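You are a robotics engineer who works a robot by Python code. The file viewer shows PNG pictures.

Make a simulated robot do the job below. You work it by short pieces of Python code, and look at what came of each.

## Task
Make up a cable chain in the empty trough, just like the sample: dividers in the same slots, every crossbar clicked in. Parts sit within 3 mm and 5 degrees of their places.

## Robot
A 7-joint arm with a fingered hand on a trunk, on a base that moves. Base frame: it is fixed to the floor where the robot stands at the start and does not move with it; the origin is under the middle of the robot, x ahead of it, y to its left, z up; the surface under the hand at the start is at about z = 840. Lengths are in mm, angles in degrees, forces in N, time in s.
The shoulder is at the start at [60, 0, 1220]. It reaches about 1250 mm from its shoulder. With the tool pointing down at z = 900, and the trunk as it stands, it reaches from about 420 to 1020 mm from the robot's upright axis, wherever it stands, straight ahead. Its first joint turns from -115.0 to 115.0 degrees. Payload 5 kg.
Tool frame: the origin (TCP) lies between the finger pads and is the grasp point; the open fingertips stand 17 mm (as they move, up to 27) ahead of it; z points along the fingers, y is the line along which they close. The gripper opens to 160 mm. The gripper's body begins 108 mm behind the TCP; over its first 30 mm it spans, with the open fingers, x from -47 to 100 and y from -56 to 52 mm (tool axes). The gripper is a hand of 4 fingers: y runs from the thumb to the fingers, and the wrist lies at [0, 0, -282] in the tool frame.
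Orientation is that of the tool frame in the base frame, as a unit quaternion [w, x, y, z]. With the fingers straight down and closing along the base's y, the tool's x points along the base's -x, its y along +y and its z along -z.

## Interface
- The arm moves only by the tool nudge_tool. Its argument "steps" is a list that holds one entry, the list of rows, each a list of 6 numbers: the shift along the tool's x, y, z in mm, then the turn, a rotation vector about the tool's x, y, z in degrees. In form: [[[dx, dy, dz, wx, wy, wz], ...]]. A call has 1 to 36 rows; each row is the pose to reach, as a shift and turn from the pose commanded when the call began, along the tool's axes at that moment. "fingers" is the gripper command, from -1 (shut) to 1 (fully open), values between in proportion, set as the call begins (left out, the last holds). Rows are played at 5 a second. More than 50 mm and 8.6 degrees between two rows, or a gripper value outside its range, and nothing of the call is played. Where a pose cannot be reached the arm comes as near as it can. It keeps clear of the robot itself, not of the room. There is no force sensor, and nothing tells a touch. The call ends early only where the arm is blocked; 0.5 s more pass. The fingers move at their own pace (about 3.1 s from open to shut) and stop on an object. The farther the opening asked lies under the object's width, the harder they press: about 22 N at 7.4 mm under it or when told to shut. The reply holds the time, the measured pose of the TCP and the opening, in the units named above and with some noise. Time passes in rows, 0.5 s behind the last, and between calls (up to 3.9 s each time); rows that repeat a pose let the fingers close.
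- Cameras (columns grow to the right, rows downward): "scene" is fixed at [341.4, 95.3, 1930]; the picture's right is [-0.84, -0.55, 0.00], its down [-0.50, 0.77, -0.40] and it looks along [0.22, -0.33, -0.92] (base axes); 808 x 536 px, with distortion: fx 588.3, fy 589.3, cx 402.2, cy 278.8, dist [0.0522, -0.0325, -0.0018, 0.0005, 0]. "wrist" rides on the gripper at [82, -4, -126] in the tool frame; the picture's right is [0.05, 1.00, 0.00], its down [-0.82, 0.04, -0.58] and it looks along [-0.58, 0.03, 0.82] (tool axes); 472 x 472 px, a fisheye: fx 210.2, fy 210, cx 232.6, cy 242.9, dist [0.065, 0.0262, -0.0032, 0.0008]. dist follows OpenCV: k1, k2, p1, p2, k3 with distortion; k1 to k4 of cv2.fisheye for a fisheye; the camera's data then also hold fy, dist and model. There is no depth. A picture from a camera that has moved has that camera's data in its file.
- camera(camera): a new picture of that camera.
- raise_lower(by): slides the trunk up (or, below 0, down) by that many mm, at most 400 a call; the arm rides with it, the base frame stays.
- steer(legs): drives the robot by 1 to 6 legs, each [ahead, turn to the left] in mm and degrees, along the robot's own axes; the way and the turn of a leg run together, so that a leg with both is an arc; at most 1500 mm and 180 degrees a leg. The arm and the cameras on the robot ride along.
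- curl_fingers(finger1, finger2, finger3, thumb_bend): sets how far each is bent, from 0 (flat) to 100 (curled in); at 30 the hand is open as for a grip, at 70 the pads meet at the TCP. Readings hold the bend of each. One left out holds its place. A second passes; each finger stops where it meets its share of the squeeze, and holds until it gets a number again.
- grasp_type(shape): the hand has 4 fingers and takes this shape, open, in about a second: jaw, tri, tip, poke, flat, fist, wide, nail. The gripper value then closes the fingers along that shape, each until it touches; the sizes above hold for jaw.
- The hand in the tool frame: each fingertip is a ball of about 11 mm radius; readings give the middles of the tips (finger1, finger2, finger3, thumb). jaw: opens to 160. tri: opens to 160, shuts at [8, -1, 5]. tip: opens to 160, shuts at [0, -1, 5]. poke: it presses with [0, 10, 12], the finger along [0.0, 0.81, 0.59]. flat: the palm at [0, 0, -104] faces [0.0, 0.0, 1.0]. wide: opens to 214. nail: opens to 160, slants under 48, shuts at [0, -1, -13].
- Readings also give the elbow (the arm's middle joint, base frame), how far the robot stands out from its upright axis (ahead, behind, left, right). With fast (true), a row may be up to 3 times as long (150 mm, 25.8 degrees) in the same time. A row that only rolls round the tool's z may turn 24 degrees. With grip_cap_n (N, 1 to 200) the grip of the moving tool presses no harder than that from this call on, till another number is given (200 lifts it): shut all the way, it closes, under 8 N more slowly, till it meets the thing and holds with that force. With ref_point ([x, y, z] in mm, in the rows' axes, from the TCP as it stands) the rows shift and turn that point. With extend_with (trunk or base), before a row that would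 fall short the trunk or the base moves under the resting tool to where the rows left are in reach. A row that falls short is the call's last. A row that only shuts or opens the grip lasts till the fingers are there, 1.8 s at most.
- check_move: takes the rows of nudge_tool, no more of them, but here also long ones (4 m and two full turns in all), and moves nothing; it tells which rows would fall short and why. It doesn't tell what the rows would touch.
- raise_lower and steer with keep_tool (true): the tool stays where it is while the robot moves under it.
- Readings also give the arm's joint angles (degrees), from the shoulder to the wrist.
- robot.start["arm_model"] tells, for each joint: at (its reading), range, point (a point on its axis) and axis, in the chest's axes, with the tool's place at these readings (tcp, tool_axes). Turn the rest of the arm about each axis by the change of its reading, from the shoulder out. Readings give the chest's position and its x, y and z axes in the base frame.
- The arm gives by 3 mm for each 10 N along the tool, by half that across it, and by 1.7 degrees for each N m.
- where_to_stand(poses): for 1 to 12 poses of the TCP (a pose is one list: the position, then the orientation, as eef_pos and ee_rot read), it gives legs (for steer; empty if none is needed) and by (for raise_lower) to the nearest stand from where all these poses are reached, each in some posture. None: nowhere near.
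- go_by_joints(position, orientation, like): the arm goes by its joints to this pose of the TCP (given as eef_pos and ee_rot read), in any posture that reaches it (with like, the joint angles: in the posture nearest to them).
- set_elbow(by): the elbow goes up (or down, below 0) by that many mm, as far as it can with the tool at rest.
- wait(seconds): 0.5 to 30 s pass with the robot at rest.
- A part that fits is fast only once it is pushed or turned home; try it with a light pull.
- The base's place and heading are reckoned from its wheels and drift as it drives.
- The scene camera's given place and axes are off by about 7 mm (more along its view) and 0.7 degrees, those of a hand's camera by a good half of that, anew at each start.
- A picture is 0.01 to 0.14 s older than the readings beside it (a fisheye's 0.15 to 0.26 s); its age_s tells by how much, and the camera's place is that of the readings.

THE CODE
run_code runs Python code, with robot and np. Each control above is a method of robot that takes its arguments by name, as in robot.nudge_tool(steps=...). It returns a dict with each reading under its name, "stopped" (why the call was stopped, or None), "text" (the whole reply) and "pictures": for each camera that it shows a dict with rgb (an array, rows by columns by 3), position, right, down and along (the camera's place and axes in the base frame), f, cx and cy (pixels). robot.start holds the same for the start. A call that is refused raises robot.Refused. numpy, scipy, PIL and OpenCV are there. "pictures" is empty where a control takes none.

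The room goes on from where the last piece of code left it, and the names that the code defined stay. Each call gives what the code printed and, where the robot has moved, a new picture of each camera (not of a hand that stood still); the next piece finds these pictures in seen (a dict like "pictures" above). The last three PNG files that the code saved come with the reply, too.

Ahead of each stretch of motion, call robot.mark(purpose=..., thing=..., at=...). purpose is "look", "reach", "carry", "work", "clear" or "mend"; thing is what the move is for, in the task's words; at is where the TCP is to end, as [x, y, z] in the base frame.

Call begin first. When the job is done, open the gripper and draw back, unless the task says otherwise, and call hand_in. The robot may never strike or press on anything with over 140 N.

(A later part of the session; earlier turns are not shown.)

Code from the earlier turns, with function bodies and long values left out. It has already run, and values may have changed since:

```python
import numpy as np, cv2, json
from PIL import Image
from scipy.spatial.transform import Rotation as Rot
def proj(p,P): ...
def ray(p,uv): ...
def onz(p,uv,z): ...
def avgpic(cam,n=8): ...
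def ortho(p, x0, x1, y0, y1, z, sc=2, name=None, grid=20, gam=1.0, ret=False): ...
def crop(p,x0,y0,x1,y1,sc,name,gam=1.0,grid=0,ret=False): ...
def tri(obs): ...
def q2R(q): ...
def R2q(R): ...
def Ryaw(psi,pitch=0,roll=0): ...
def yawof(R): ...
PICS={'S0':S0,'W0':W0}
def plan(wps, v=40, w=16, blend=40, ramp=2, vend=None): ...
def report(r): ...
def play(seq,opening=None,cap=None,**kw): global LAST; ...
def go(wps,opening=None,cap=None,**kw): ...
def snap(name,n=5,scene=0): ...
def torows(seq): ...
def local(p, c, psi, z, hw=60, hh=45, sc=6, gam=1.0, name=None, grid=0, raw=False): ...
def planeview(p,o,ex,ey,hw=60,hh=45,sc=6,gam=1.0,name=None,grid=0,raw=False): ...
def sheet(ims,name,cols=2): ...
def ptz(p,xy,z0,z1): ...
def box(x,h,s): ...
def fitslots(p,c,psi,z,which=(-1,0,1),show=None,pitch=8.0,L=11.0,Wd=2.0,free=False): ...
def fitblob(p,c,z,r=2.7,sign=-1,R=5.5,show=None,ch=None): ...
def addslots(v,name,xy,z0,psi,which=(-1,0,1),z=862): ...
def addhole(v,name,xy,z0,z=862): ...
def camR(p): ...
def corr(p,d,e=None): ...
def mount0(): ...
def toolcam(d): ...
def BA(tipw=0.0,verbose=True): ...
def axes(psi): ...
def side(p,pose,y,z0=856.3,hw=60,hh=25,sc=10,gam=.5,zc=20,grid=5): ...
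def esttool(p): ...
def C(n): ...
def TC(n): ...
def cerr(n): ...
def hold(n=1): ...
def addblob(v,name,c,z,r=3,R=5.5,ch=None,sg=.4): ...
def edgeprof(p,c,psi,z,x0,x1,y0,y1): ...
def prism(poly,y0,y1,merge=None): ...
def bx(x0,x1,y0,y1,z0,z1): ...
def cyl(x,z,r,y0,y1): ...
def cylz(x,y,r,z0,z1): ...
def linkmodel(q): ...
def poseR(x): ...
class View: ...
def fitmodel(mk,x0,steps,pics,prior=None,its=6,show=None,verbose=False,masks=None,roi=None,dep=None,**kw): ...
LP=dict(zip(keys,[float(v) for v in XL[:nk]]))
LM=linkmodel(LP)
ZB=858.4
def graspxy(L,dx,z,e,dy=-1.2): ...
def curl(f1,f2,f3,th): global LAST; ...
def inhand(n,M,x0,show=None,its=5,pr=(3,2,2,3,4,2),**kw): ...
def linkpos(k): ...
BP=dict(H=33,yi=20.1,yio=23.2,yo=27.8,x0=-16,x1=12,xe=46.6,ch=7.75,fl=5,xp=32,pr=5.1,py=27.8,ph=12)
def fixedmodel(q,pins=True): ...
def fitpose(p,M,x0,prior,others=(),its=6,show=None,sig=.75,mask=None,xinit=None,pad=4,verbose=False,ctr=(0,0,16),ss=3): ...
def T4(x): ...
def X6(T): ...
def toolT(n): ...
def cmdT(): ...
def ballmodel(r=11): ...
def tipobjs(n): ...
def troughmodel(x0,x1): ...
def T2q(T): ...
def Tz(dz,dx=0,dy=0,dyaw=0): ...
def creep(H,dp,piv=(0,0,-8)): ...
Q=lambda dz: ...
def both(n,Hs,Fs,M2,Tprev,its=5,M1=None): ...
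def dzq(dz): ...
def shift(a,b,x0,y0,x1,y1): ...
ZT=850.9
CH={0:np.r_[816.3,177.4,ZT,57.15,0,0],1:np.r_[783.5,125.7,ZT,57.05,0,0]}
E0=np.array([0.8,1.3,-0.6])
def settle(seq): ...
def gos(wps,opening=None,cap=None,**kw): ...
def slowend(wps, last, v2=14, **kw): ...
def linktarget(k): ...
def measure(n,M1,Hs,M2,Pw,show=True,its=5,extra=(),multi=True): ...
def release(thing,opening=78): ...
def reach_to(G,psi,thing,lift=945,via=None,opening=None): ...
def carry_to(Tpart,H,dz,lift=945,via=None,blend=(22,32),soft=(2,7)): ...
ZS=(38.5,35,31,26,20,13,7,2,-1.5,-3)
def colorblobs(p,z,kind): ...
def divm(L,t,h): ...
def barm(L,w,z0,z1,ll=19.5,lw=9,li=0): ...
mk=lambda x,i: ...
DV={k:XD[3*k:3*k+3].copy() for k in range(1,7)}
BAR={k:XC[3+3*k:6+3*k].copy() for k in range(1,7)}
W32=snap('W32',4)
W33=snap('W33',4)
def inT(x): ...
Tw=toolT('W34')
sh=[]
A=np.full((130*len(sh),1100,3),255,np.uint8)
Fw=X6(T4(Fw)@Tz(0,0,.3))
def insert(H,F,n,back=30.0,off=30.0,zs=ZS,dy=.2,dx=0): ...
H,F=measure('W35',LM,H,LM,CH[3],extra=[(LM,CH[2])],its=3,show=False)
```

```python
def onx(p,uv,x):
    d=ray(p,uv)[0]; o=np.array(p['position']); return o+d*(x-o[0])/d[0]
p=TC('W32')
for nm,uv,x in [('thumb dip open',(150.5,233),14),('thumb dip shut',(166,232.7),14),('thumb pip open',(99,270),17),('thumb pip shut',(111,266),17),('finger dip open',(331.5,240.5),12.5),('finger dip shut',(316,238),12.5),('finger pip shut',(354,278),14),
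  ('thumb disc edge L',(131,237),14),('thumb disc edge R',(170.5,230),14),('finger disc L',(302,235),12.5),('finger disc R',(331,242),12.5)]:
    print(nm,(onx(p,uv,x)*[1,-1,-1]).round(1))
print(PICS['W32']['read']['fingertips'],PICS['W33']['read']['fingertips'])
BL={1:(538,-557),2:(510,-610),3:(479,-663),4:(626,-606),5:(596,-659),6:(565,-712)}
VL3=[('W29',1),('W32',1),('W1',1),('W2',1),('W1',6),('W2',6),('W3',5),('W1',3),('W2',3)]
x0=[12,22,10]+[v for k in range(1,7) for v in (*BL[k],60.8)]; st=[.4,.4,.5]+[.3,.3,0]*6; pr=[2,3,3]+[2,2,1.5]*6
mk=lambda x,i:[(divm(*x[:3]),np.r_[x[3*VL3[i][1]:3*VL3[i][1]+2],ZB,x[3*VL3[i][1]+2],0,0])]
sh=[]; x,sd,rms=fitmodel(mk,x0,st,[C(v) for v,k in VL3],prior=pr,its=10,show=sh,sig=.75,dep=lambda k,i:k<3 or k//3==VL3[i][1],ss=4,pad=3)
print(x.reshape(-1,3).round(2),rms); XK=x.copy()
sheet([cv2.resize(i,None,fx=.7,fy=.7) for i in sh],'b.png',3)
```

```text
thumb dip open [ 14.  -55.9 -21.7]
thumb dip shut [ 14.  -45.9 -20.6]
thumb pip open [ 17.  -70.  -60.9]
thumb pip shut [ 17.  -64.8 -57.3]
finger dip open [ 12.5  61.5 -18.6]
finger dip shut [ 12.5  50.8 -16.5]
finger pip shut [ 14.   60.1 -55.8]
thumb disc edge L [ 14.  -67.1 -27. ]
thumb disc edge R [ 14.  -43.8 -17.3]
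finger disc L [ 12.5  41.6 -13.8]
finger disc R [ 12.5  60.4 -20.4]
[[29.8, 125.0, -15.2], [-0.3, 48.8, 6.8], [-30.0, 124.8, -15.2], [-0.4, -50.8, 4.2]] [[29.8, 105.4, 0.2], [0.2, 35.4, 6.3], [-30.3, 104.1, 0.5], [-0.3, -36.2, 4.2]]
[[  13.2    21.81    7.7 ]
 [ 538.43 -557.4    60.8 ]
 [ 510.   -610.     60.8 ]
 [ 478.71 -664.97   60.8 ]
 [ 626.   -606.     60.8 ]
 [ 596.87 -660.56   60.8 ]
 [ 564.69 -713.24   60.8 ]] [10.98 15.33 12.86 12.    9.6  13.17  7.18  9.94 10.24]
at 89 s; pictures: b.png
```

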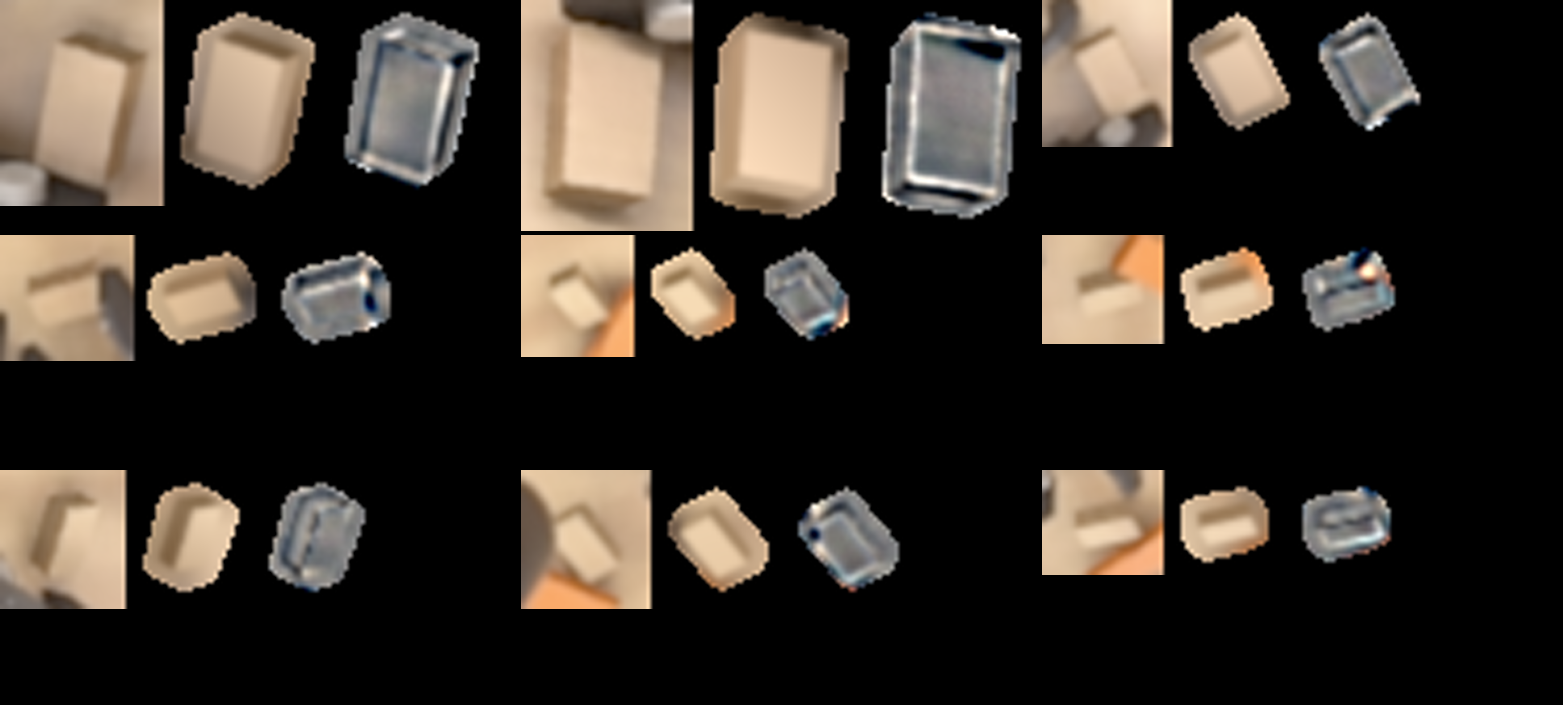

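```python
def handspheres(opening,idle=None,tips=None):
    # TC frame (x, -y, -z); returns centres, radii, names
    fy=10.7+opening/2; ty_=-(12.7+opening/2); S=[]
    def cap(a,b,ra,rb,nm,n=6):
        for t in np.linspace(0,1,n): S.append((np.array(a)*(1-t)+np.array(b)*t,ra*(1-t)+rb*t,nm))
    k=(76-opening)/25
    fd=(0,fy+12.7+2.7*k,-18.6+2.1*k); td=(0,ty_-5.1-4.6*k,-21.7+1.1*k)
    cap((0,fy,6.5),fd,10.5,11.5,'finger'); cap(fd,(0,fd[1]+9,fd[2]-39),12.5,13,'finger')
    cap((0,ty_,4.2),td,11.3,12.5,'thumb'); cap(td,(0,td[1]-16,td[2]-38),14,15,'thumb')
    for x in (30,-30):
        for y,z in ([(125,-15)] if not idle else [(125,-15),(118,-9),(110,-3),(103,1),(94,5)]):
            cap((x,y,z),(x,y-(y-90)*.4,z-26),10.5,11.5,'idle%d'%x,4)
    return np.array([s_[0] for s_ in S])*[1,-1,-1],np.array([s_[1] for s_ in S]),[s_[2] for s_ in S]
def clearance(T,opening,objs,idle=False,top=4,hs=None):
    Cn,Rr,Nm=hs or handspheres(opening,idle); Pw=Cn@T[:3,:3].T+T[:3,3]; out=[]
    for nm,(M,x) in objs.items():
        Pl=(Pw-x[:3])@poseR(x); best=np.full(len(Pl),1e9)
        for m in M:
            lo,hi=m['V'].min(0),m['V'].max(0); best=np.minimum(best,np.linalg.norm(np.maximum(np.maximum(lo-Pl,Pl-hi),0),axis=1)-Rr)
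        for f in set(Nm):
            d=min(b for b,n_ in zip(best,Nm) if n_==f)
            out.append((round(float(d),1),f,nm))
    return sorted(out)[:top]
def P6(v,z=None): return np.r_[v[0],v[1],ZB if z is None else z,v[2],0,0]
Le=(478.9,-577.5,75.3); Lf=(562.0,-605.7,-110.7)
DM0=divm(22,4,18.6); BM0=barm(55.5,17.5,4.5,10.3,19,8); KM=divm(13,22,8.5)
BL={1:(538.4,-557.4),2:(508.6,-611),3:(478.7,-665),4:(626.5,-607),5:(596.9,-660.6),6:(564.7,-713.2)}
EP=dict(BP); 
def endmodel(x0=-12,x1=16.2,xp=32):
    q=LP; M=[]; H=33; xe=xp+14.65; ch=7.75
    for g in (-1,1):
        M.append(bx(x0,x1,g*20.1,g*27.9,0,H)); a,b=xp-6,xp+6
        M.append(bx(x1,a,g*24.3,g*27.9,0,H)); M.append(bx(a,b,g*24.3,g*27.9,22.1,H)); M.append(prism([(b,0),(xe-ch+.01,0),(xe,ch),(xe,H-ch),(xe-ch+.01,H),(b,H)],g*24.3,g*27.9))
        M.append(cylz(0,g*10,3,0,4.6))
    M.append(bx(x0,x1,-20.1,20.1,0,4.55)); return M
EM=endmodel()
sh=[]; xE=fitpose(C('SW34'),EM,[699.5,-546,ZB,-131,0,0],[4,4,0,5,0,0],its=8,show=sh,ss=5)
xE2=fitpose(C('W15'),EM,xE,[3,3,0,4,0,0],its=6,show=sh); sheet(sh,'a.png',1)
OB={'e':(LM,P6(Le)),'f':(LM,P6(Lf)),'E':(EM,xE)}
OB.update({'D%d'%k:(DM0,P6(DV[k])) for k in DV}); OB.update({'bar%d'%k:(BM0,P6(BAR[k])) for k in BAR}); OB.update({'blk%d'%k:(KM,P6((*BL[k],60.8))) for k in BL})
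def gT(L,dx,dy,z,dpsi=0):
    ex,ey,_=axes(L[2]); return T4(np.r_[np.r_[L[0],L[1],z]+dx*ex+dy*ey,L[2]+dpsi,0,0])
for op,dy in [(66,1.2),(64,1.2),(68,3)]:
    print(op,dy,clearance(gT(Lf,14,dy,ZB+27.5,180),op,OB,False,5))
print('shut',clearance(gT(Lf,14,1.2,ZB+27.5,180),50,{k:v for k,v in OB.items() if k!='f'},True))
for op,dx,dy in [(66,16,-1.2),(68,16,-3.5),(64,16,-1.2)]: print('e',op,clearance(gT(Le,dx,dy,ZB+27.5),op,{k:v for k,v in OB.items() if k!='f'},True,5))
rows=[]
for n in ['W1','W2','W3','W4','W5','W6','W7','W8','W15','W16','W17','W25','W26','W28','W29','W30','W32','W33','W34']:
    p=PICS[n]; t,R,_,_=esttool(p); rows.append(np.r_[p['cmd']['p'],p['cmd']['psi'],t-p['cmd']['p'],Rot.from_matrix(R@p['cmd']['R'].T).as_rotvec(degrees=True)]); print(n,rows[-1].round(2))
```

```text
fit [ 701.56 -543.02  858.4  -134.15    0.      0.  ] sd [0.19 0.19 0.   0.39 0.   0.  ] rms 10.77 0.367
fit [ 701.91 -543.39  858.4  -133.78    0.      0.  ] sd [0.12 0.17 0.   0.25 0.   0.  ] rms 6.07 0.167
66 1.2 [(-0.7, 'thumb', 'e'), (4.0, 'thumb', 'blk2'), (5.3, 'thumb', 'f'), (6.5, 'finger', 'f'), (10.8, 'finger', 'blk5')]
64 1.2 [(-0.0, 'thumb', 'e'), (4.0, 'thumb', 'blk2'), (4.3, 'thumb', 'f'), (5.5, 'finger', 'f'), (10.6, 'finger', 'blk5')]
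68 3 [(0.2, 'thumb', 'e'), (4.0, 'thumb', 'blk2'), (4.5, 'thumb', 'f'), (9.3, 'finger', 'f'), (11.1, 'finger', 'blk5')]
shut [(4.3, 'thumb', 'blk2'), (4.9, 'thumb', 'e'), (11.2, 'finger', 'blk5'), (17.2, 'idle30', 'blk4')]
e 66 [(0.6, 'thumb', 'D4'), (5.3, 'thumb', 'e'), (6.5, 'finger', 'e'), (7.8, 'finger', 'blk1'), (22.9, 'thumb', 'D2')]
e 68 [(1.7, 'thumb', 'D4'), (4.0, 'thumb', 'e'), (7.2, 'finger', 'blk1'), (9.8, 'finger', 'e'), (22.9, 'thumb', 'D2')]
e 64 [(1.5, 'thumb', 'D4'), (4.3, 'thumb', 'e'), (5.5, 'finger', 'e'), (8.0, 'finger', 'blk1'), (22.9, 'thumb', 'D2')]
W1 [ 505.   -562.    990.    118.      0.08    1.07   -1.2     0.14   -0.16   -0.16]
W2 [ 625.   -508.    955.     38.      1.03    0.84   -0.55   -0.09   -0.17    0.  ]
W3 [ 766.   -459.    935.    -43.      1.67    0.78   -0.39    0.16    0.05   -0.07]
W4 [ 753.01 -457.7   886.39  -42.53    0.65    0.31   -0.51    0.08    0.05    0.05]
W5 [ 753.01 -457.7   886.39  -42.53    0.49    0.63   -0.9     0.08    0.13   -0.07]
W6 [787.26 -43.   965.   -25.     0.53  -0.03  -1.26  -0.35   0.04   0.04]
W7 [803.34 162.35 917.    57.     0.82   1.75  -0.14   0.29  -0.08  -0.11]
W8 [815.26 173.94 897.14  57.1    0.72   1.9   -1.41   0.25  -0.15  -0.3 ]
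W15 [ 693.65 -368.36  922.     68.89    1.49    2.74    0.37    0.15   -0.15    0.21]
W16 [ 691.78 -372.08  886.3    68.82    0.21    1.34    0.03    0.04   -0.23    0.25]
W17 [777.71 128.42 919.1   57.     0.26   1.62  -0.85  -0.03  -0.31   0.19]
W25 [ 534.58 -349.6   884.5    60.8     0.08    2.03   -0.57   -0.13    0.14   -0.05]
W26 [751.74  74.51 913.38  56.76   1.38   1.09  -1.1    0.07  -0.06   0.36]
W28 [ 596.27 -477.45  886.    172.46    1.13    1.46   -0.7    -0.04   -0.32   -0.06]
W29 [ 596.27 -477.45  886.    172.46    1.27    1.4    -1.1    -0.04   -0.32   -0.06]
W30 [723.38  33.58 919.08  56.89   0.58   1.76  -0.12   0.14  -0.26   0.18]
W32 [ 444.54 -441.94  886.5   -31.65   -1.46   -0.32   -1.07   -0.1     0.03   -0.08]
W33 [ 444.54 -441.94  886.5   -31.65   -1.24   -0.18   -1.     -0.14   -0.04   -0.02]
W34 [691.86 -14.61 918.87  58.     0.84   1.49  -0.75   0.09   0.03  -0.07]
at 89 s; pictures: a.png
```

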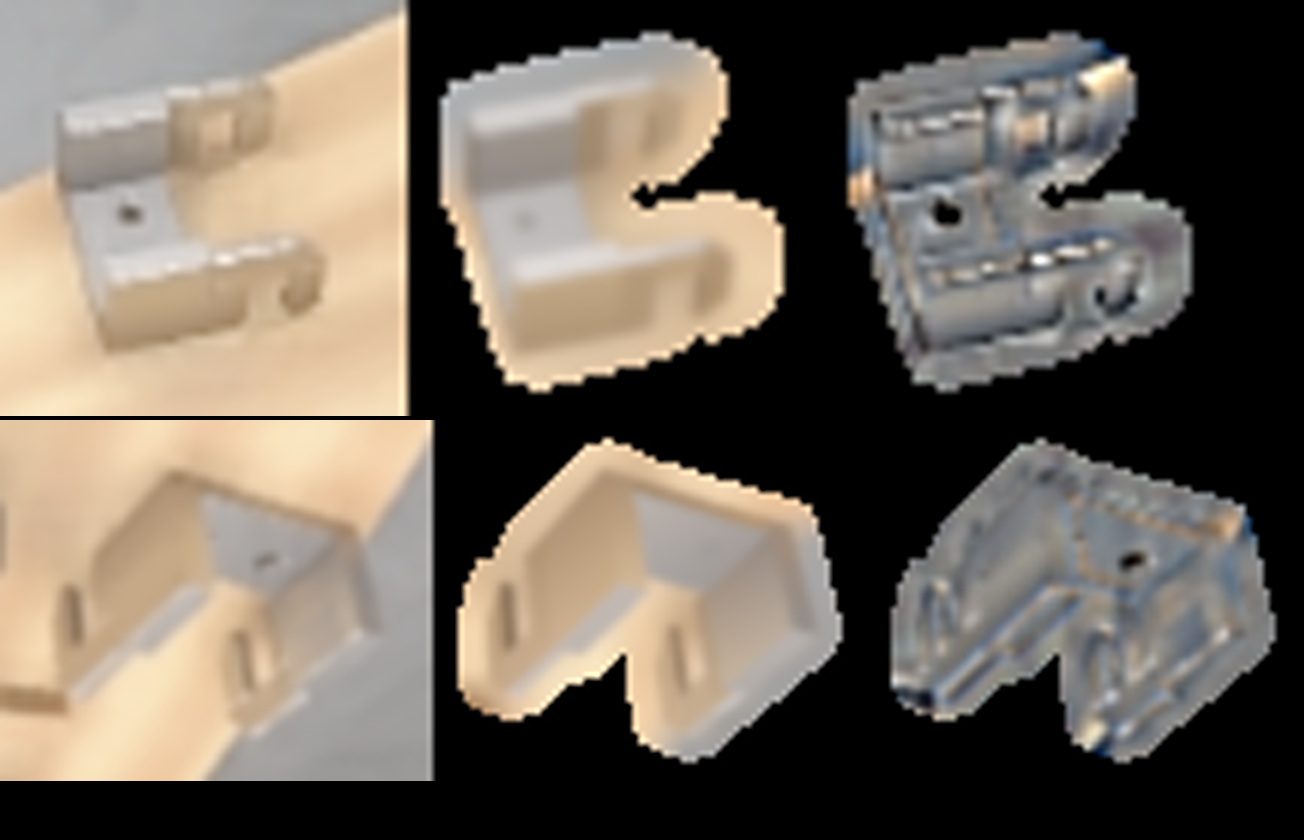

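```python
release('link 4',72)
Tg=gT(Lf,14,2.3,ZB+28.5,180); G=Tg[:3,3]-E0; psi=Lf[2]+180
robot.mark(purpose='reach',thing='link 5',at=list(G.round()))
a=hold()[0].copy(); a[2]=945; a[4:]=0
r=gos([a,(G[0],G[1],950,psi,0,0),(G[0],G[1],G[2]+27,psi,0,0)],opening=62,blend=[25,30])
W36=snap('W36',6); cerr('W36')
sh=[]; Tw=toolT('W36'); Ti=np.linalg.inv(Tw)
oe=(LM,X6(Ti@T4(P6(Le))))
Ff=fitpose(TC('W36'),LM,X6(Ti@T4(P6(Lf))),[2,2,.7,2,.2,.2],others=tipobjs('W36')+[oe],show=sh,its=4)
print(X6(Tw@T4(Ff)).round(2),X6(Tg@np.linalg.inv(Tw)).round(2)); sheet(sh,'a.png',1)
crop(W36,90,130,380,320,4.5,'b.png',.6)
```

```text
t 90.7 pos [691.9, -14.4, 875.9] cmd [690.9 -14.2 875.4] psi 58.1 err [ 1.  -0.2  0.5] roterr [-0.1   0.32  0.07] open 71.7 stopped None
   tips [[29.5, 123.5, -13.6], [-0.3, 45.8, 5.3], [-30.4, 119.2, -10.5], [0.3, -48.2, 3.8]] J [-4.8, 44.7, -7.2, 108.1, 9.0, 27.6, 23.7] chestz 1219.6
t 95.2 pos [558.0, -619.4, 914.1] cmd [ 558.4 -620.9  914.5] psi 69.3 err [-0.4  1.5 -0.4] roterr [-0.22  0.12  0.17] open 63.3 stopped None
   tips [[29.9, 125.2, -14.2], [0.1, 42.2, 5.6], [-29.7, 125.3, -15.2], [0.5, -43.4, 4.1]] J [49.4, 53.9, -3.0, 79.4, 3.6, 46.6, -32.8] chestz 1219.6
W36 est-cmd [ 0.38  2.04 -0.77] cam [ 1.2  2.6 -1.1] read [-0.4  1.5 -0.4] rot(world) [ 0.   -0.22 -0.19]
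fit [  13.33    3.16  -54.76 -179.77   -0.17   -0.24] sd [0.08 0.03 0.18 0.06 0.16 0.11] rms 5.26 0.127
[ 560.79 -605.29  858.98 -110.66   -0.09   -0.03] [ -5.12  -2.64 -24.71   0.19   0.22  -0.  ]
at 95 s; pictures: scene, wrist, a.png, b.png
```

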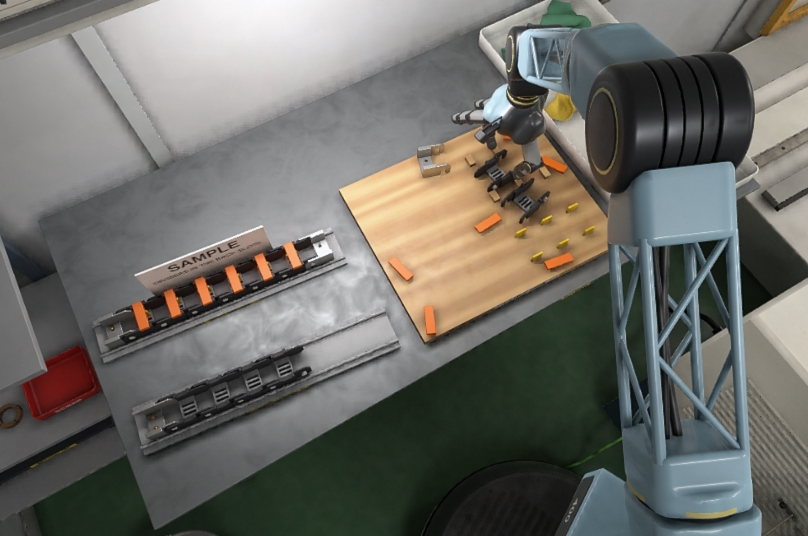

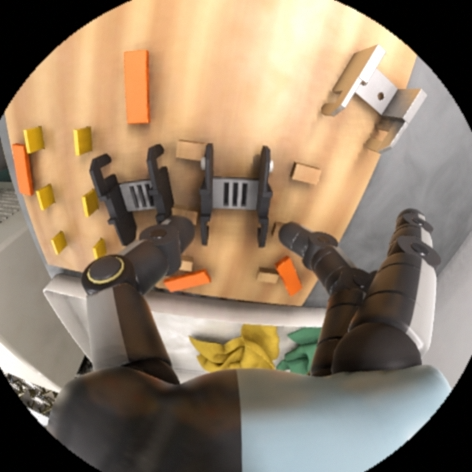

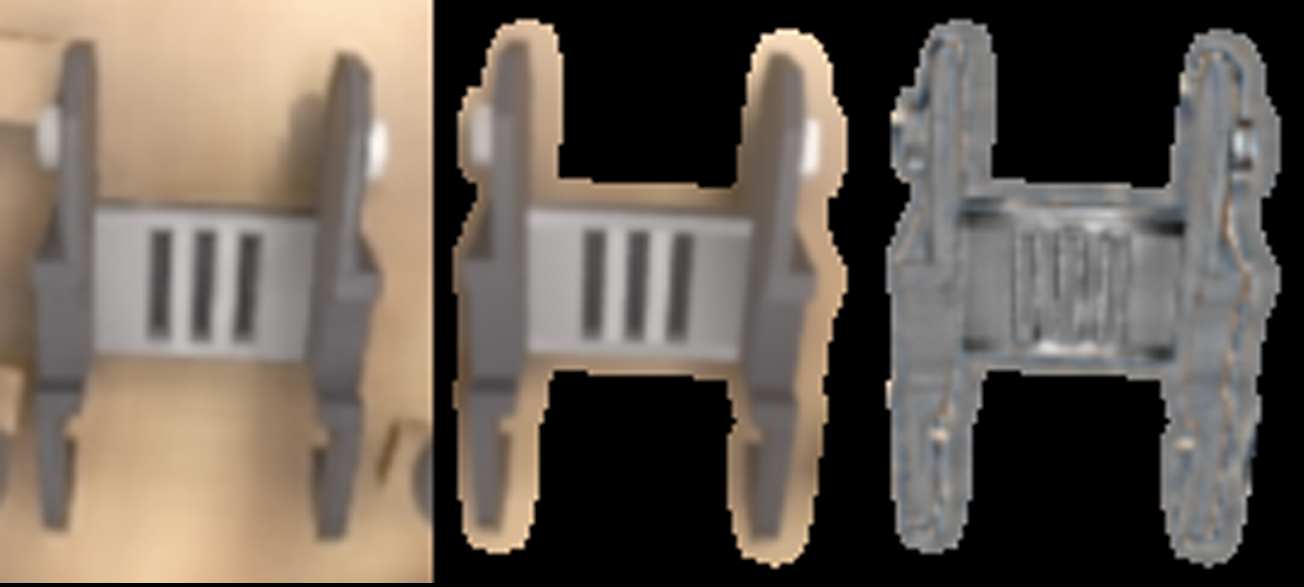

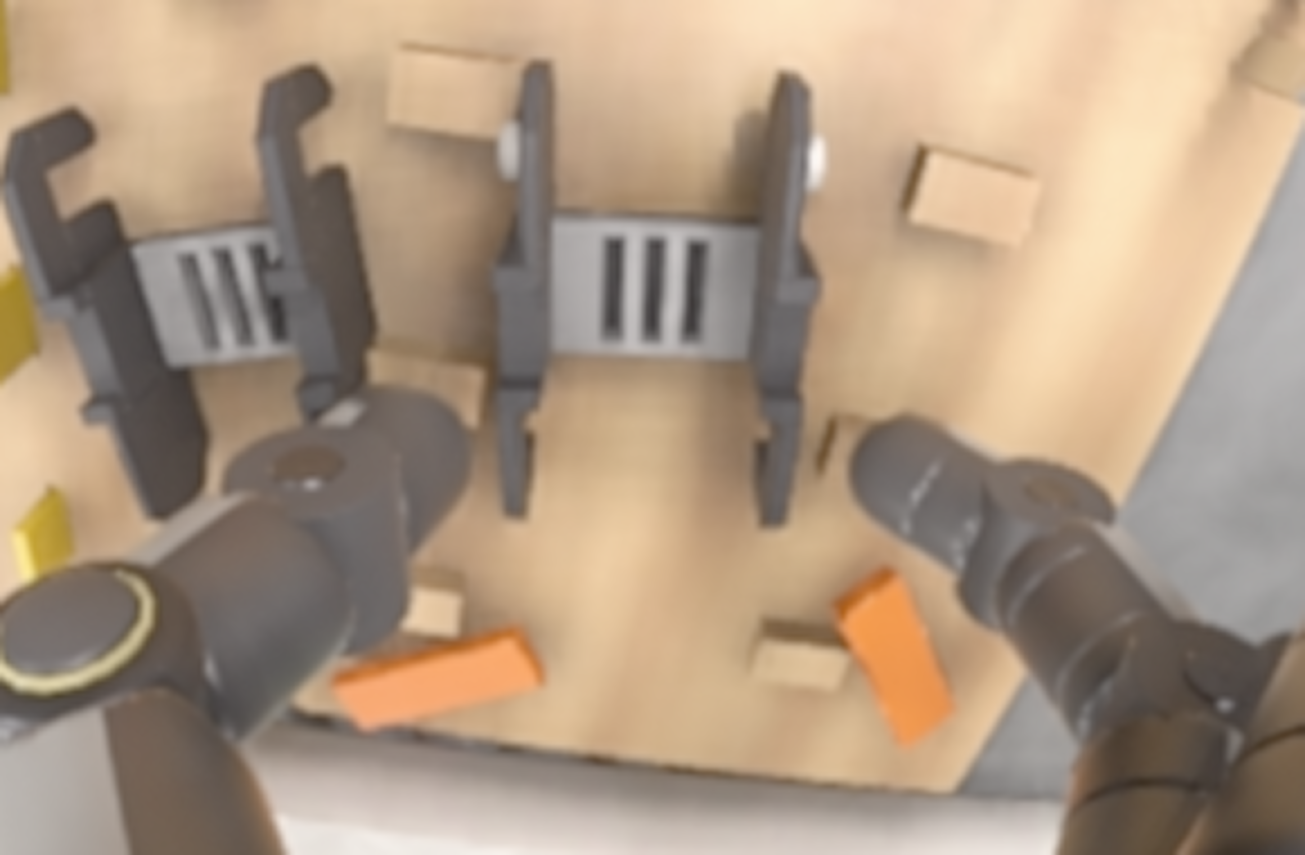

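```python
def relgo(Fobj,Hdes,zs):
    Tc=cmdT(); out=[]
    for z in zs:
        q=T2q(Tc@T4(Fobj)@np.linalg.inv(T4(np.array(Hdes,float)))); q[2]+=z; q[4:]=0; out.append(q)
    return out
r=play(relgo(Ff,[14,2.2,-28.5,180,0,0],(24,18,11,5,1,0)))
r=play(hold(2),opening=40)
W37=snap('W37',4); cerr('W37'); sh=[]
H=fitpose(TC('W37'),LM,[14,1.2,-28,180,0,0],[4,3,2,3,4,2],others=tipobjs('W37'),show=sh); sheet(sh,'a.png',1)
xe=fitpose(C('W37'),LM,P6(Le),[2,2,.5,2,.1,.1],its=3)
Tt=linktarget(5); q=T2q(Tt@np.linalg.inv(T4(H))); q[3]=q[3]%360; print(q)
a=hold()[0].copy(); a[2]=945; b=q.copy(); b[2]=945
seq=plan([a,b,q],v=60,w=12); print(robot.check_move(steps=[torows(seq)])['text'])
```

```text
t 96.5 pos [557.8, -618.9, 886.3] cmd [ 557.5 -621.2  888.3] psi 69.5 err [ 0.3  2.3 -2. ] roterr [-0.16  0.03 -0.11] open 63.3 stopped None
   tips [[29.9, 125.2, -14.2], [0.1, 42.2, 5.6], [-29.7, 125.3, -15.2], [0.5, -43.4, 4.1]] J [49.6, 55.9, -2.8, 79.1, 3.6, 44.9, -33.3] chestz 1219.6
t 98.0 pos [557.6, -619.2, 886.3] cmd [ 557.5 -621.2  888.3] psi 69.5 err [ 0.1  2.  -2. ] roterr [-0.32  0.06 -0.11] open 51.4 stopped None
   tips [[29.7, 105.3, -0.8], [0.0, 34.5, 6.3], [-29.8, 105.6, 0.0], [0.4, -37.7, 2.9]] J [49.6, 55.9, -2.8, 79.1, 3.6, 44.9, -33.3] chestz 1219.6
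W37 est-cmd [-0.    1.95 -1.51] cam [-0.1  1.9 -1.1] read [ 0.1  2.  -2. ] rot(world) [-0.03 -0.28  0.11]
fit [ 13.96   1.06 -28.03 180.12  -0.45  -0.24] sd [0.07 0.04 0.14 0.05 0.21 0.12] rms 5.89 0.144
fit [ 477.67 -576.88  858.62   75.16   -0.04   -0.12] sd [0.12 0.04 0.16 0.08 0.08 0.08] rms 6.26 0.154
[657.89068088 -62.6739511  878.82682342 236.78024596   0.45174663  -0.24099929]
every row is in reach
fingertips at the last pose, as now bent (base frame): [[554.0, -29.0, 879.0], [629.0, -42.0, 873.0], [587.0, 21.0, 879.0], [690.0, -82.0, 876.0]]
at 98 s; pictures: scene, wrist, a.png
```

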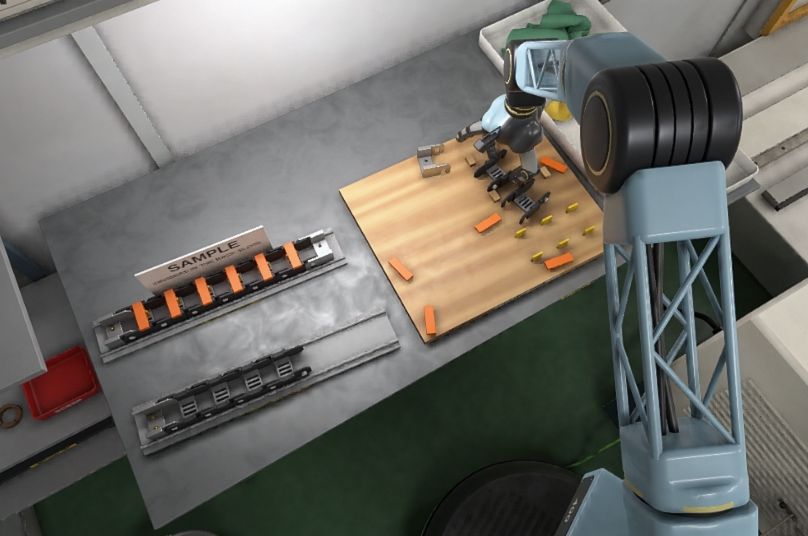

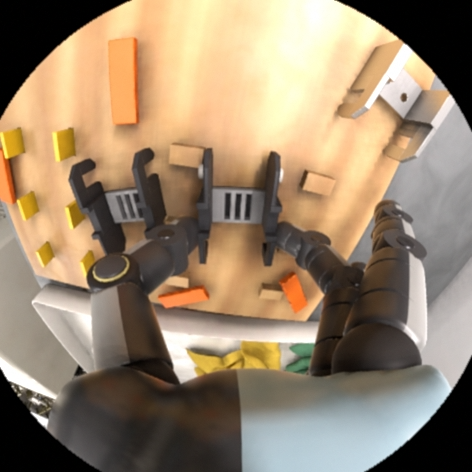

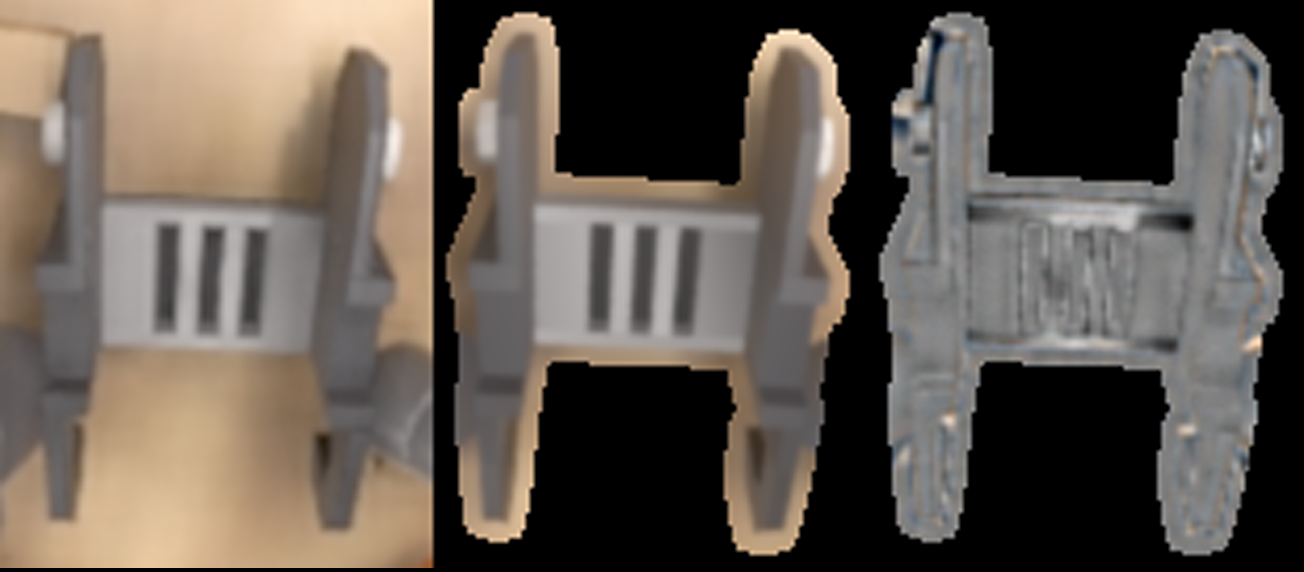

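```python
carry_to.psi=237
robot.mark(purpose='carry',thing='link 5',at=[658,-63,879])
r=carry_to(Tt,H*[1,1,1,1,0,0],41)
W38=snap('W38',6); cerr('W38')
H,F=measure('W38',LM,H,LM,CH[4],extra=[(LM,CH[3])])
```

```text
t 103.8 pos [657.9, -62.7, 920.2] cmd [656.9 -64.1 920.5] psi 236.8 err [ 1.   1.4 -0.3] roterr [-0.04 -0.41  0.22] open 51.2 stopped None
   tips [[30.5, 94.8, 5.1], [0.0, 34.5, 6.3], [-29.7, 98.1, 3.7], [0.4, -37.7, 2.9]] J [32.7, 43.4, 33.5, 113.4, -40.6, 35.2, -118.7] chestz 1219.6
W38 est-cmd [ 0.55  1.39 -0.48] cam [ 0.1  1.4 -0.6] read [ 1.   1.4 -0.3] rot(world) [ 0.34 -0.25 -0.24]
fit [ 13.63   1.18 -28.15 180.09  -1.01  -0.72] sd [0.08 0.03 0.14 0.05 0.21 0.09] rms 7.02 0.191
fit [ -46.79    0.99  -69.07 -179.31    0.35   -0.04] sd [0.32 0.06 0.42 0.22 0.19 0.17] rms 4.46 0.098
fit [ 13.6    1.17 -28.2  180.1   -0.93  -0.68] sd [0.07 0.03 0.13 0.05 0.22 0.09] rms 6.89 0.183
fit [ -47.      0.96  -69.05 -179.41    0.34   -0.01] sd [0.32 0.06 0.41 0.24 0.19 0.17] rms 4.21 0.092
   F0 [ -45.61    1.    -69.48 -179.69    0.42    0.02]
held part in the frame of the one before [-60.84   0.41  40.49  -0.49  -1.27  -0.67]
world: held [651.03 -74.53 891.76  56.64  -1.35  -0.7 ] before [684.43 -23.62 851.34  57.13  -0.07  -0.03]
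at 104 s; pictures: scene, wrist, a.png
```

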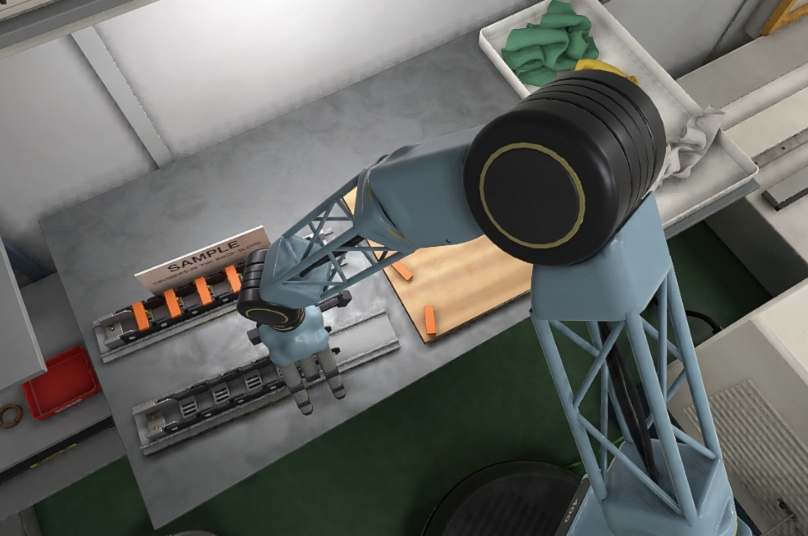

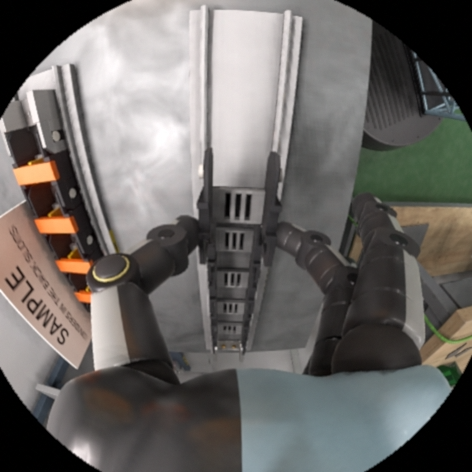

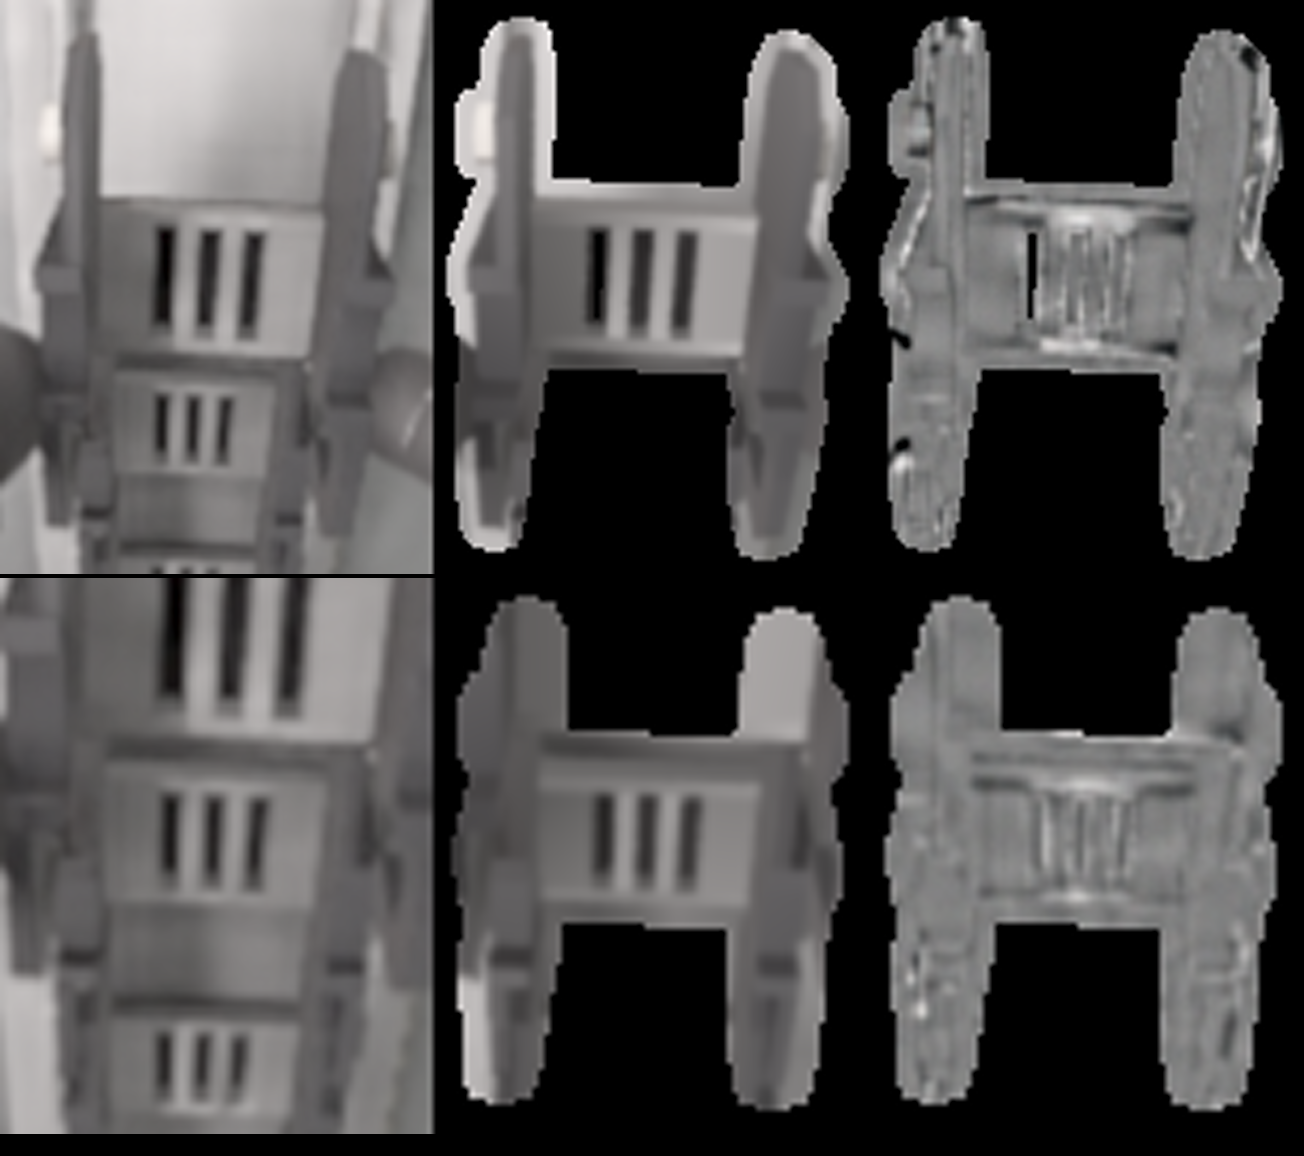

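```python
r=insert(H,F,'W38',dx=-.4,dy=.1)
W39=snap('W39',6); cerr('W39')
H,F=measure('W39',LM,H,LM,CH[4],extra=[(LM,CH[3])],its=3,show=False)
print(inT(X6(toolT('W39')@T4(H))).round(2)); crop(W39,160,130,330,330,5,'b.png',.6)
```

```text
start offset [-0.44  0.18 40.49 -0.26 -1.27 -0.67]
t 106.1 pos [658.4, -62.7, 879.7] cmd [657.7 -63.7 876.7] psi 237.0 err [0.7 1.  3. ] roterr [ 0.18 -0.37 -0.09] open 51.9 stopped None
   tips [[30.5, 94.8, 5.1], [0.0, 34.5, 6.3], [-29.7, 98.1, 3.7], [0.4, -37.7, 2.9]] J [29.5, 47.3, 30.2, 112.1, -43.4, 33.6, -116.6] chestz 1219.7
W39 est-cmd [0.45 1.78 2.64] cam [0.2 2.6 2.3] read [0.7 1.  3. ] rot(world) [ 0.22 -0.38  0.1 ]
fit [ 13.73   1.15 -27.91 180.02  -0.74  -0.85] sd [0.11 0.04 0.21 0.06 0.24 0.14] rms 6.29 0.162
fit [-46.08   0.99 -27.46 179.86  -0.9   -0.67] sd [0.24 0.05 0.26 0.14 0.18 0.14] rms 4.64 0.101
fit [ 13.72   1.14 -27.97 180.02  -0.74  -0.78] sd [0.11 0.04 0.21 0.06 0.24 0.15] rms 6.19 0.156
fit [-46.25   0.99 -27.42 179.9   -0.94  -0.66] sd [0.24 0.05 0.27 0.14 0.17 0.14] rms 4.57 0.098
   F0 [-45.46   1.57 -27.77 179.72  -0.88  -0.47]
held part in the frame of the one before [-59.97  -0.26   0.43   0.12   0.2   -0.12]
world: held [651.23 -74.27 851.61  57.15   0.14  -0.31] before [683.65 -23.82 851.24  57.03  -0.06  -0.19]
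[-301.14    0.43    0.71    0.25    0.14   -0.31]
at 106 s; pictures: scene, wrist, b.png
```

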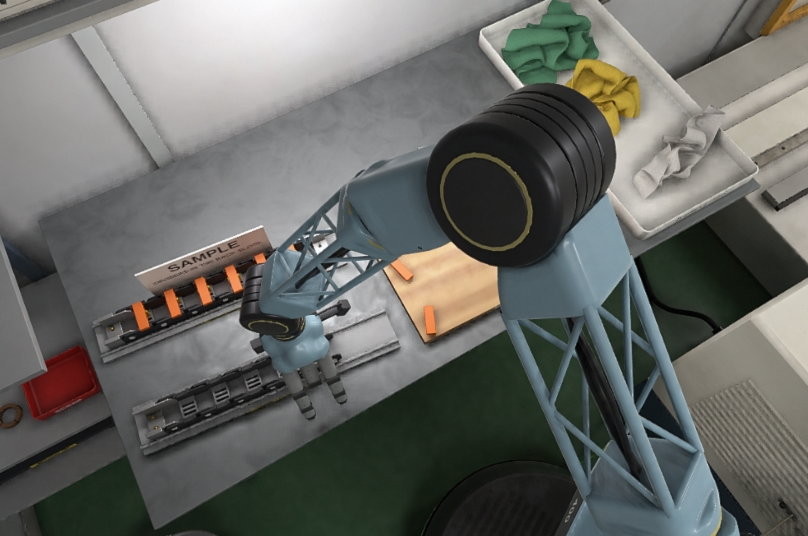

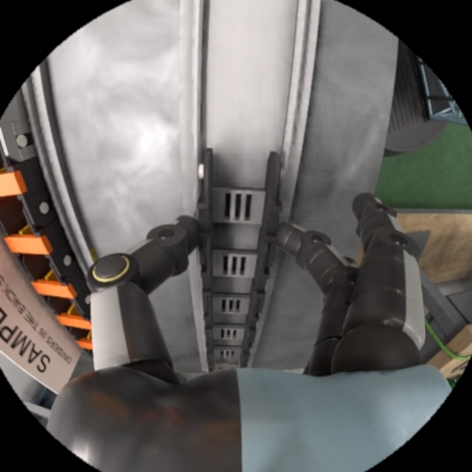

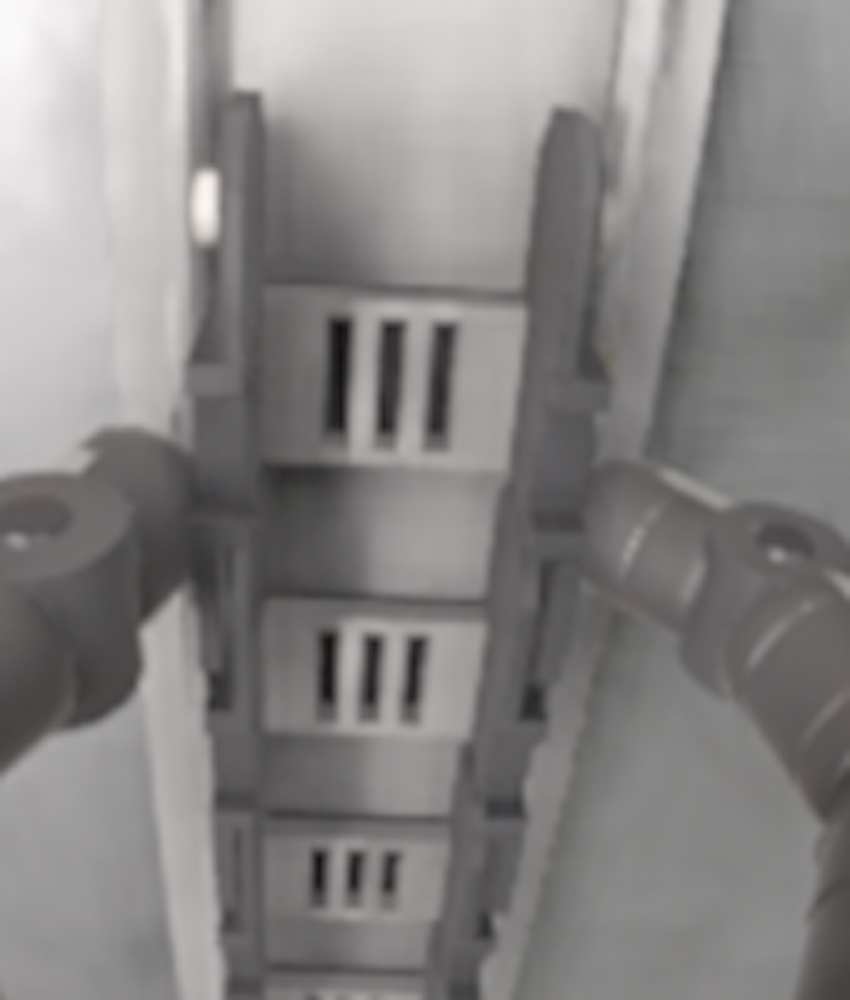

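```python
CH[4]=np.r_[683.8,-24.4,ZT,56.9,0,0]; CH[5]=np.r_[651.1,-74.5,ZT,57.0,0,0]
OB.pop('f')
for op,dx,dy in [(66,16,-1.5),(66,17,-2),(64,17,-1.5),(66,15,-2)]: print('e rev',op,dx,dy,clearance(gT(Le,dx,dy,ZB+28.5,180),op,OB,True,6))
for op,dx,dy in [(66,16,-3.2),(66,15,-3.2)]: print('e',op,clearance(gT(Le,dx,dy,ZB+28.5),op,OB,True,5))
G=gT(Le,16,-2,ZB+28.5,180)[:3,3]
a=hold()[0].copy(); a[2]=945
seq=plan([a,(G[0],G[1],950,255.3),(*G,255.3)]); print(robot.check_move(steps=[torows(seq)])['text'])
```

```text
e rev 66 16 -1.5 [(2.7, 'finger', 'D4'), (3.8, 'finger', 'e'), (8.0, 'thumb', 'e'), (9.0, 'thumb', 'blk1'), (9.9, 'idle-30', 'D1'), (13.2, 'idle-30', 'D3')]
e rev 66 17 -2 [(3.3, 'finger', 'e'), (3.4, 'finger', 'D4'), (8.3, 'thumb', 'blk1'), (8.5, 'thumb', 'e'), (9.1, 'idle-30', 'D1'), (13.8, 'idle30', 'D3')]
e rev 64 17 -1.5 [(2.8, 'finger', 'e'), (3.7, 'finger', 'D4'), (7.0, 'thumb', 'e'), (8.6, 'thumb', 'blk1'), (9.0, 'idle-30', 'D1'), (13.6, 'idle30', 'D3')]
e rev 66 15 -2 [(2.7, 'finger', 'D4'), (3.3, 'finger', 'e'), (8.5, 'thumb', 'e'), (9.6, 'thumb', 'blk1'), (10.9, 'idle-30', 'D1'), (12.5, 'idle-30', 'D3')]
e 66 [(2.7, 'thumb', 'D4'), (3.3, 'thumb', 'e'), (8.1, 'finger', 'blk1'), (8.5, 'finger', 'e'), (23.1, 'thumb', 'D2')]
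e 66 [(2.4, 'thumb', 'D4'), (3.3, 'thumb', 'e'), (8.5, 'finger', 'e'), (8.8, 'finger', 'blk1'), (24.1, 'thumb', 'D2')]
every row is in reach
fingertips at the last pose, as now bent (base frame): [[386.0, -566.0, 881.0], [451.0, -553.0, 880.0], [398.0, -507.0, 882.0], [522.0, -571.0, 884.0]]
at 106 s; pictures: scene, wrist
```

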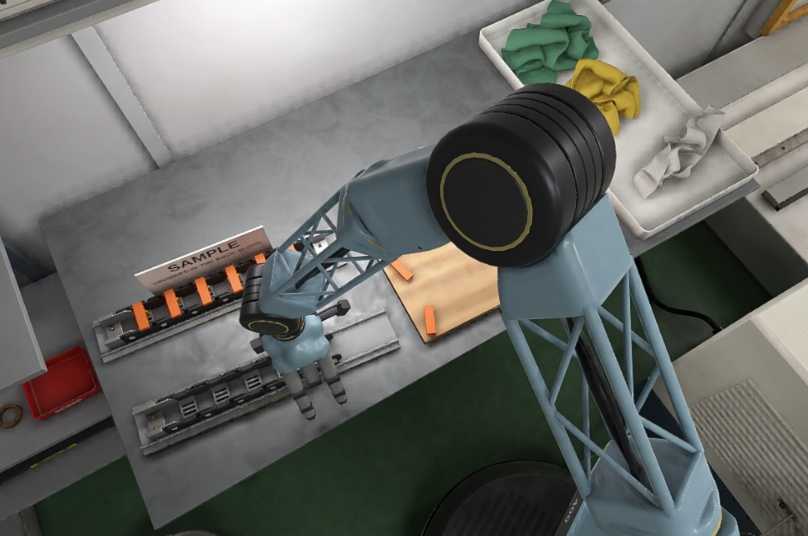

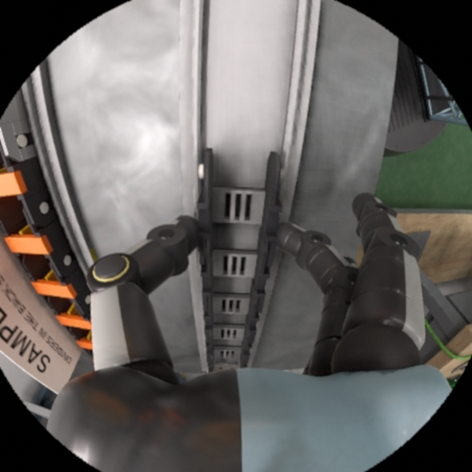

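```python
release('link 5',72)
Tg=gT(Le,15.5,-3.2,ZB+28.5); G=Tg[:3,3]-np.array([0,1.8,-.8]); psi=Le[2]
robot.mark(purpose='reach',thing='link 6',at=list(G.round()))
a=hold()[0].copy(); a[2]=945; a[4:]=0
r=gos([a,(G[0],G[1],950,psi,0,0),(G[0],G[1],G[2]+27,psi,0,0)],opening=66,blend=[22,30])
W40=snap('W40',6,scene=3); cerr('W40')
sh=[]; Tw=toolT('W40'); Ti=np.linalg.inv(Tw)
Ff=fitpose(TC('W40'),LM,X6(Ti@T4(P6(Le))),[2,2,.7,2,.2,.2],others=tipobjs('W40'),its=5)
print(X6(Tw@T4(Ff)).round(2))
```

```text
t 107.8 pos [658.7, -62.3, 876.3] cmd [657.7 -63.7 876.7] psi 237.0 err [ 1.   1.4 -0.4] roterr [ 0.03 -0.32 -0.09] open 72.6 stopped None
   tips [[30.0, 125.0, -14.6], [-0.2, 46.6, 5.7], [-29.7, 124.2, -14.7], [0.3, -48.7, 4.1]] J [29.5, 47.4, 30.1, 112.0, -43.4, 33.6, -116.5] chestz 1219.6
t 113.4 pos [486.2, -565.1, 913.5] cmd [ 485.9 -565.1  914.7] psi 75.3 err [ 0.3  0.  -1.2] roterr [-0.23  0.11  0.09] open 65.5 stopped None
   tips [[30.0, 125.0, -14.6], [0.2, 43.4, 4.8], [-29.7, 124.2, -14.7], [-0.2, -44.6, 4.2]] J [51.4, 46.3, -2.3, 96.2, 3.0, 37.5, -40.5] chestz 1220.9
W40 est-cmd [ 0.16  0.92 -1.47] cam [ 0.   1.8 -1.7] read [ 0.3  0.  -1.2] rot(world) [ 0.03 -0.2  -0.13]
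fit [-14.12   5.29 -56.16  -0.21   0.02   0.84] sd [0.13 0.04 0.23 0.07 0.17 0.12] rms 7.26 0.204
[ 477.55 -576.47  857.04   74.95   -0.06    0.66]
at 113 s; pictures: scene, wrist
```

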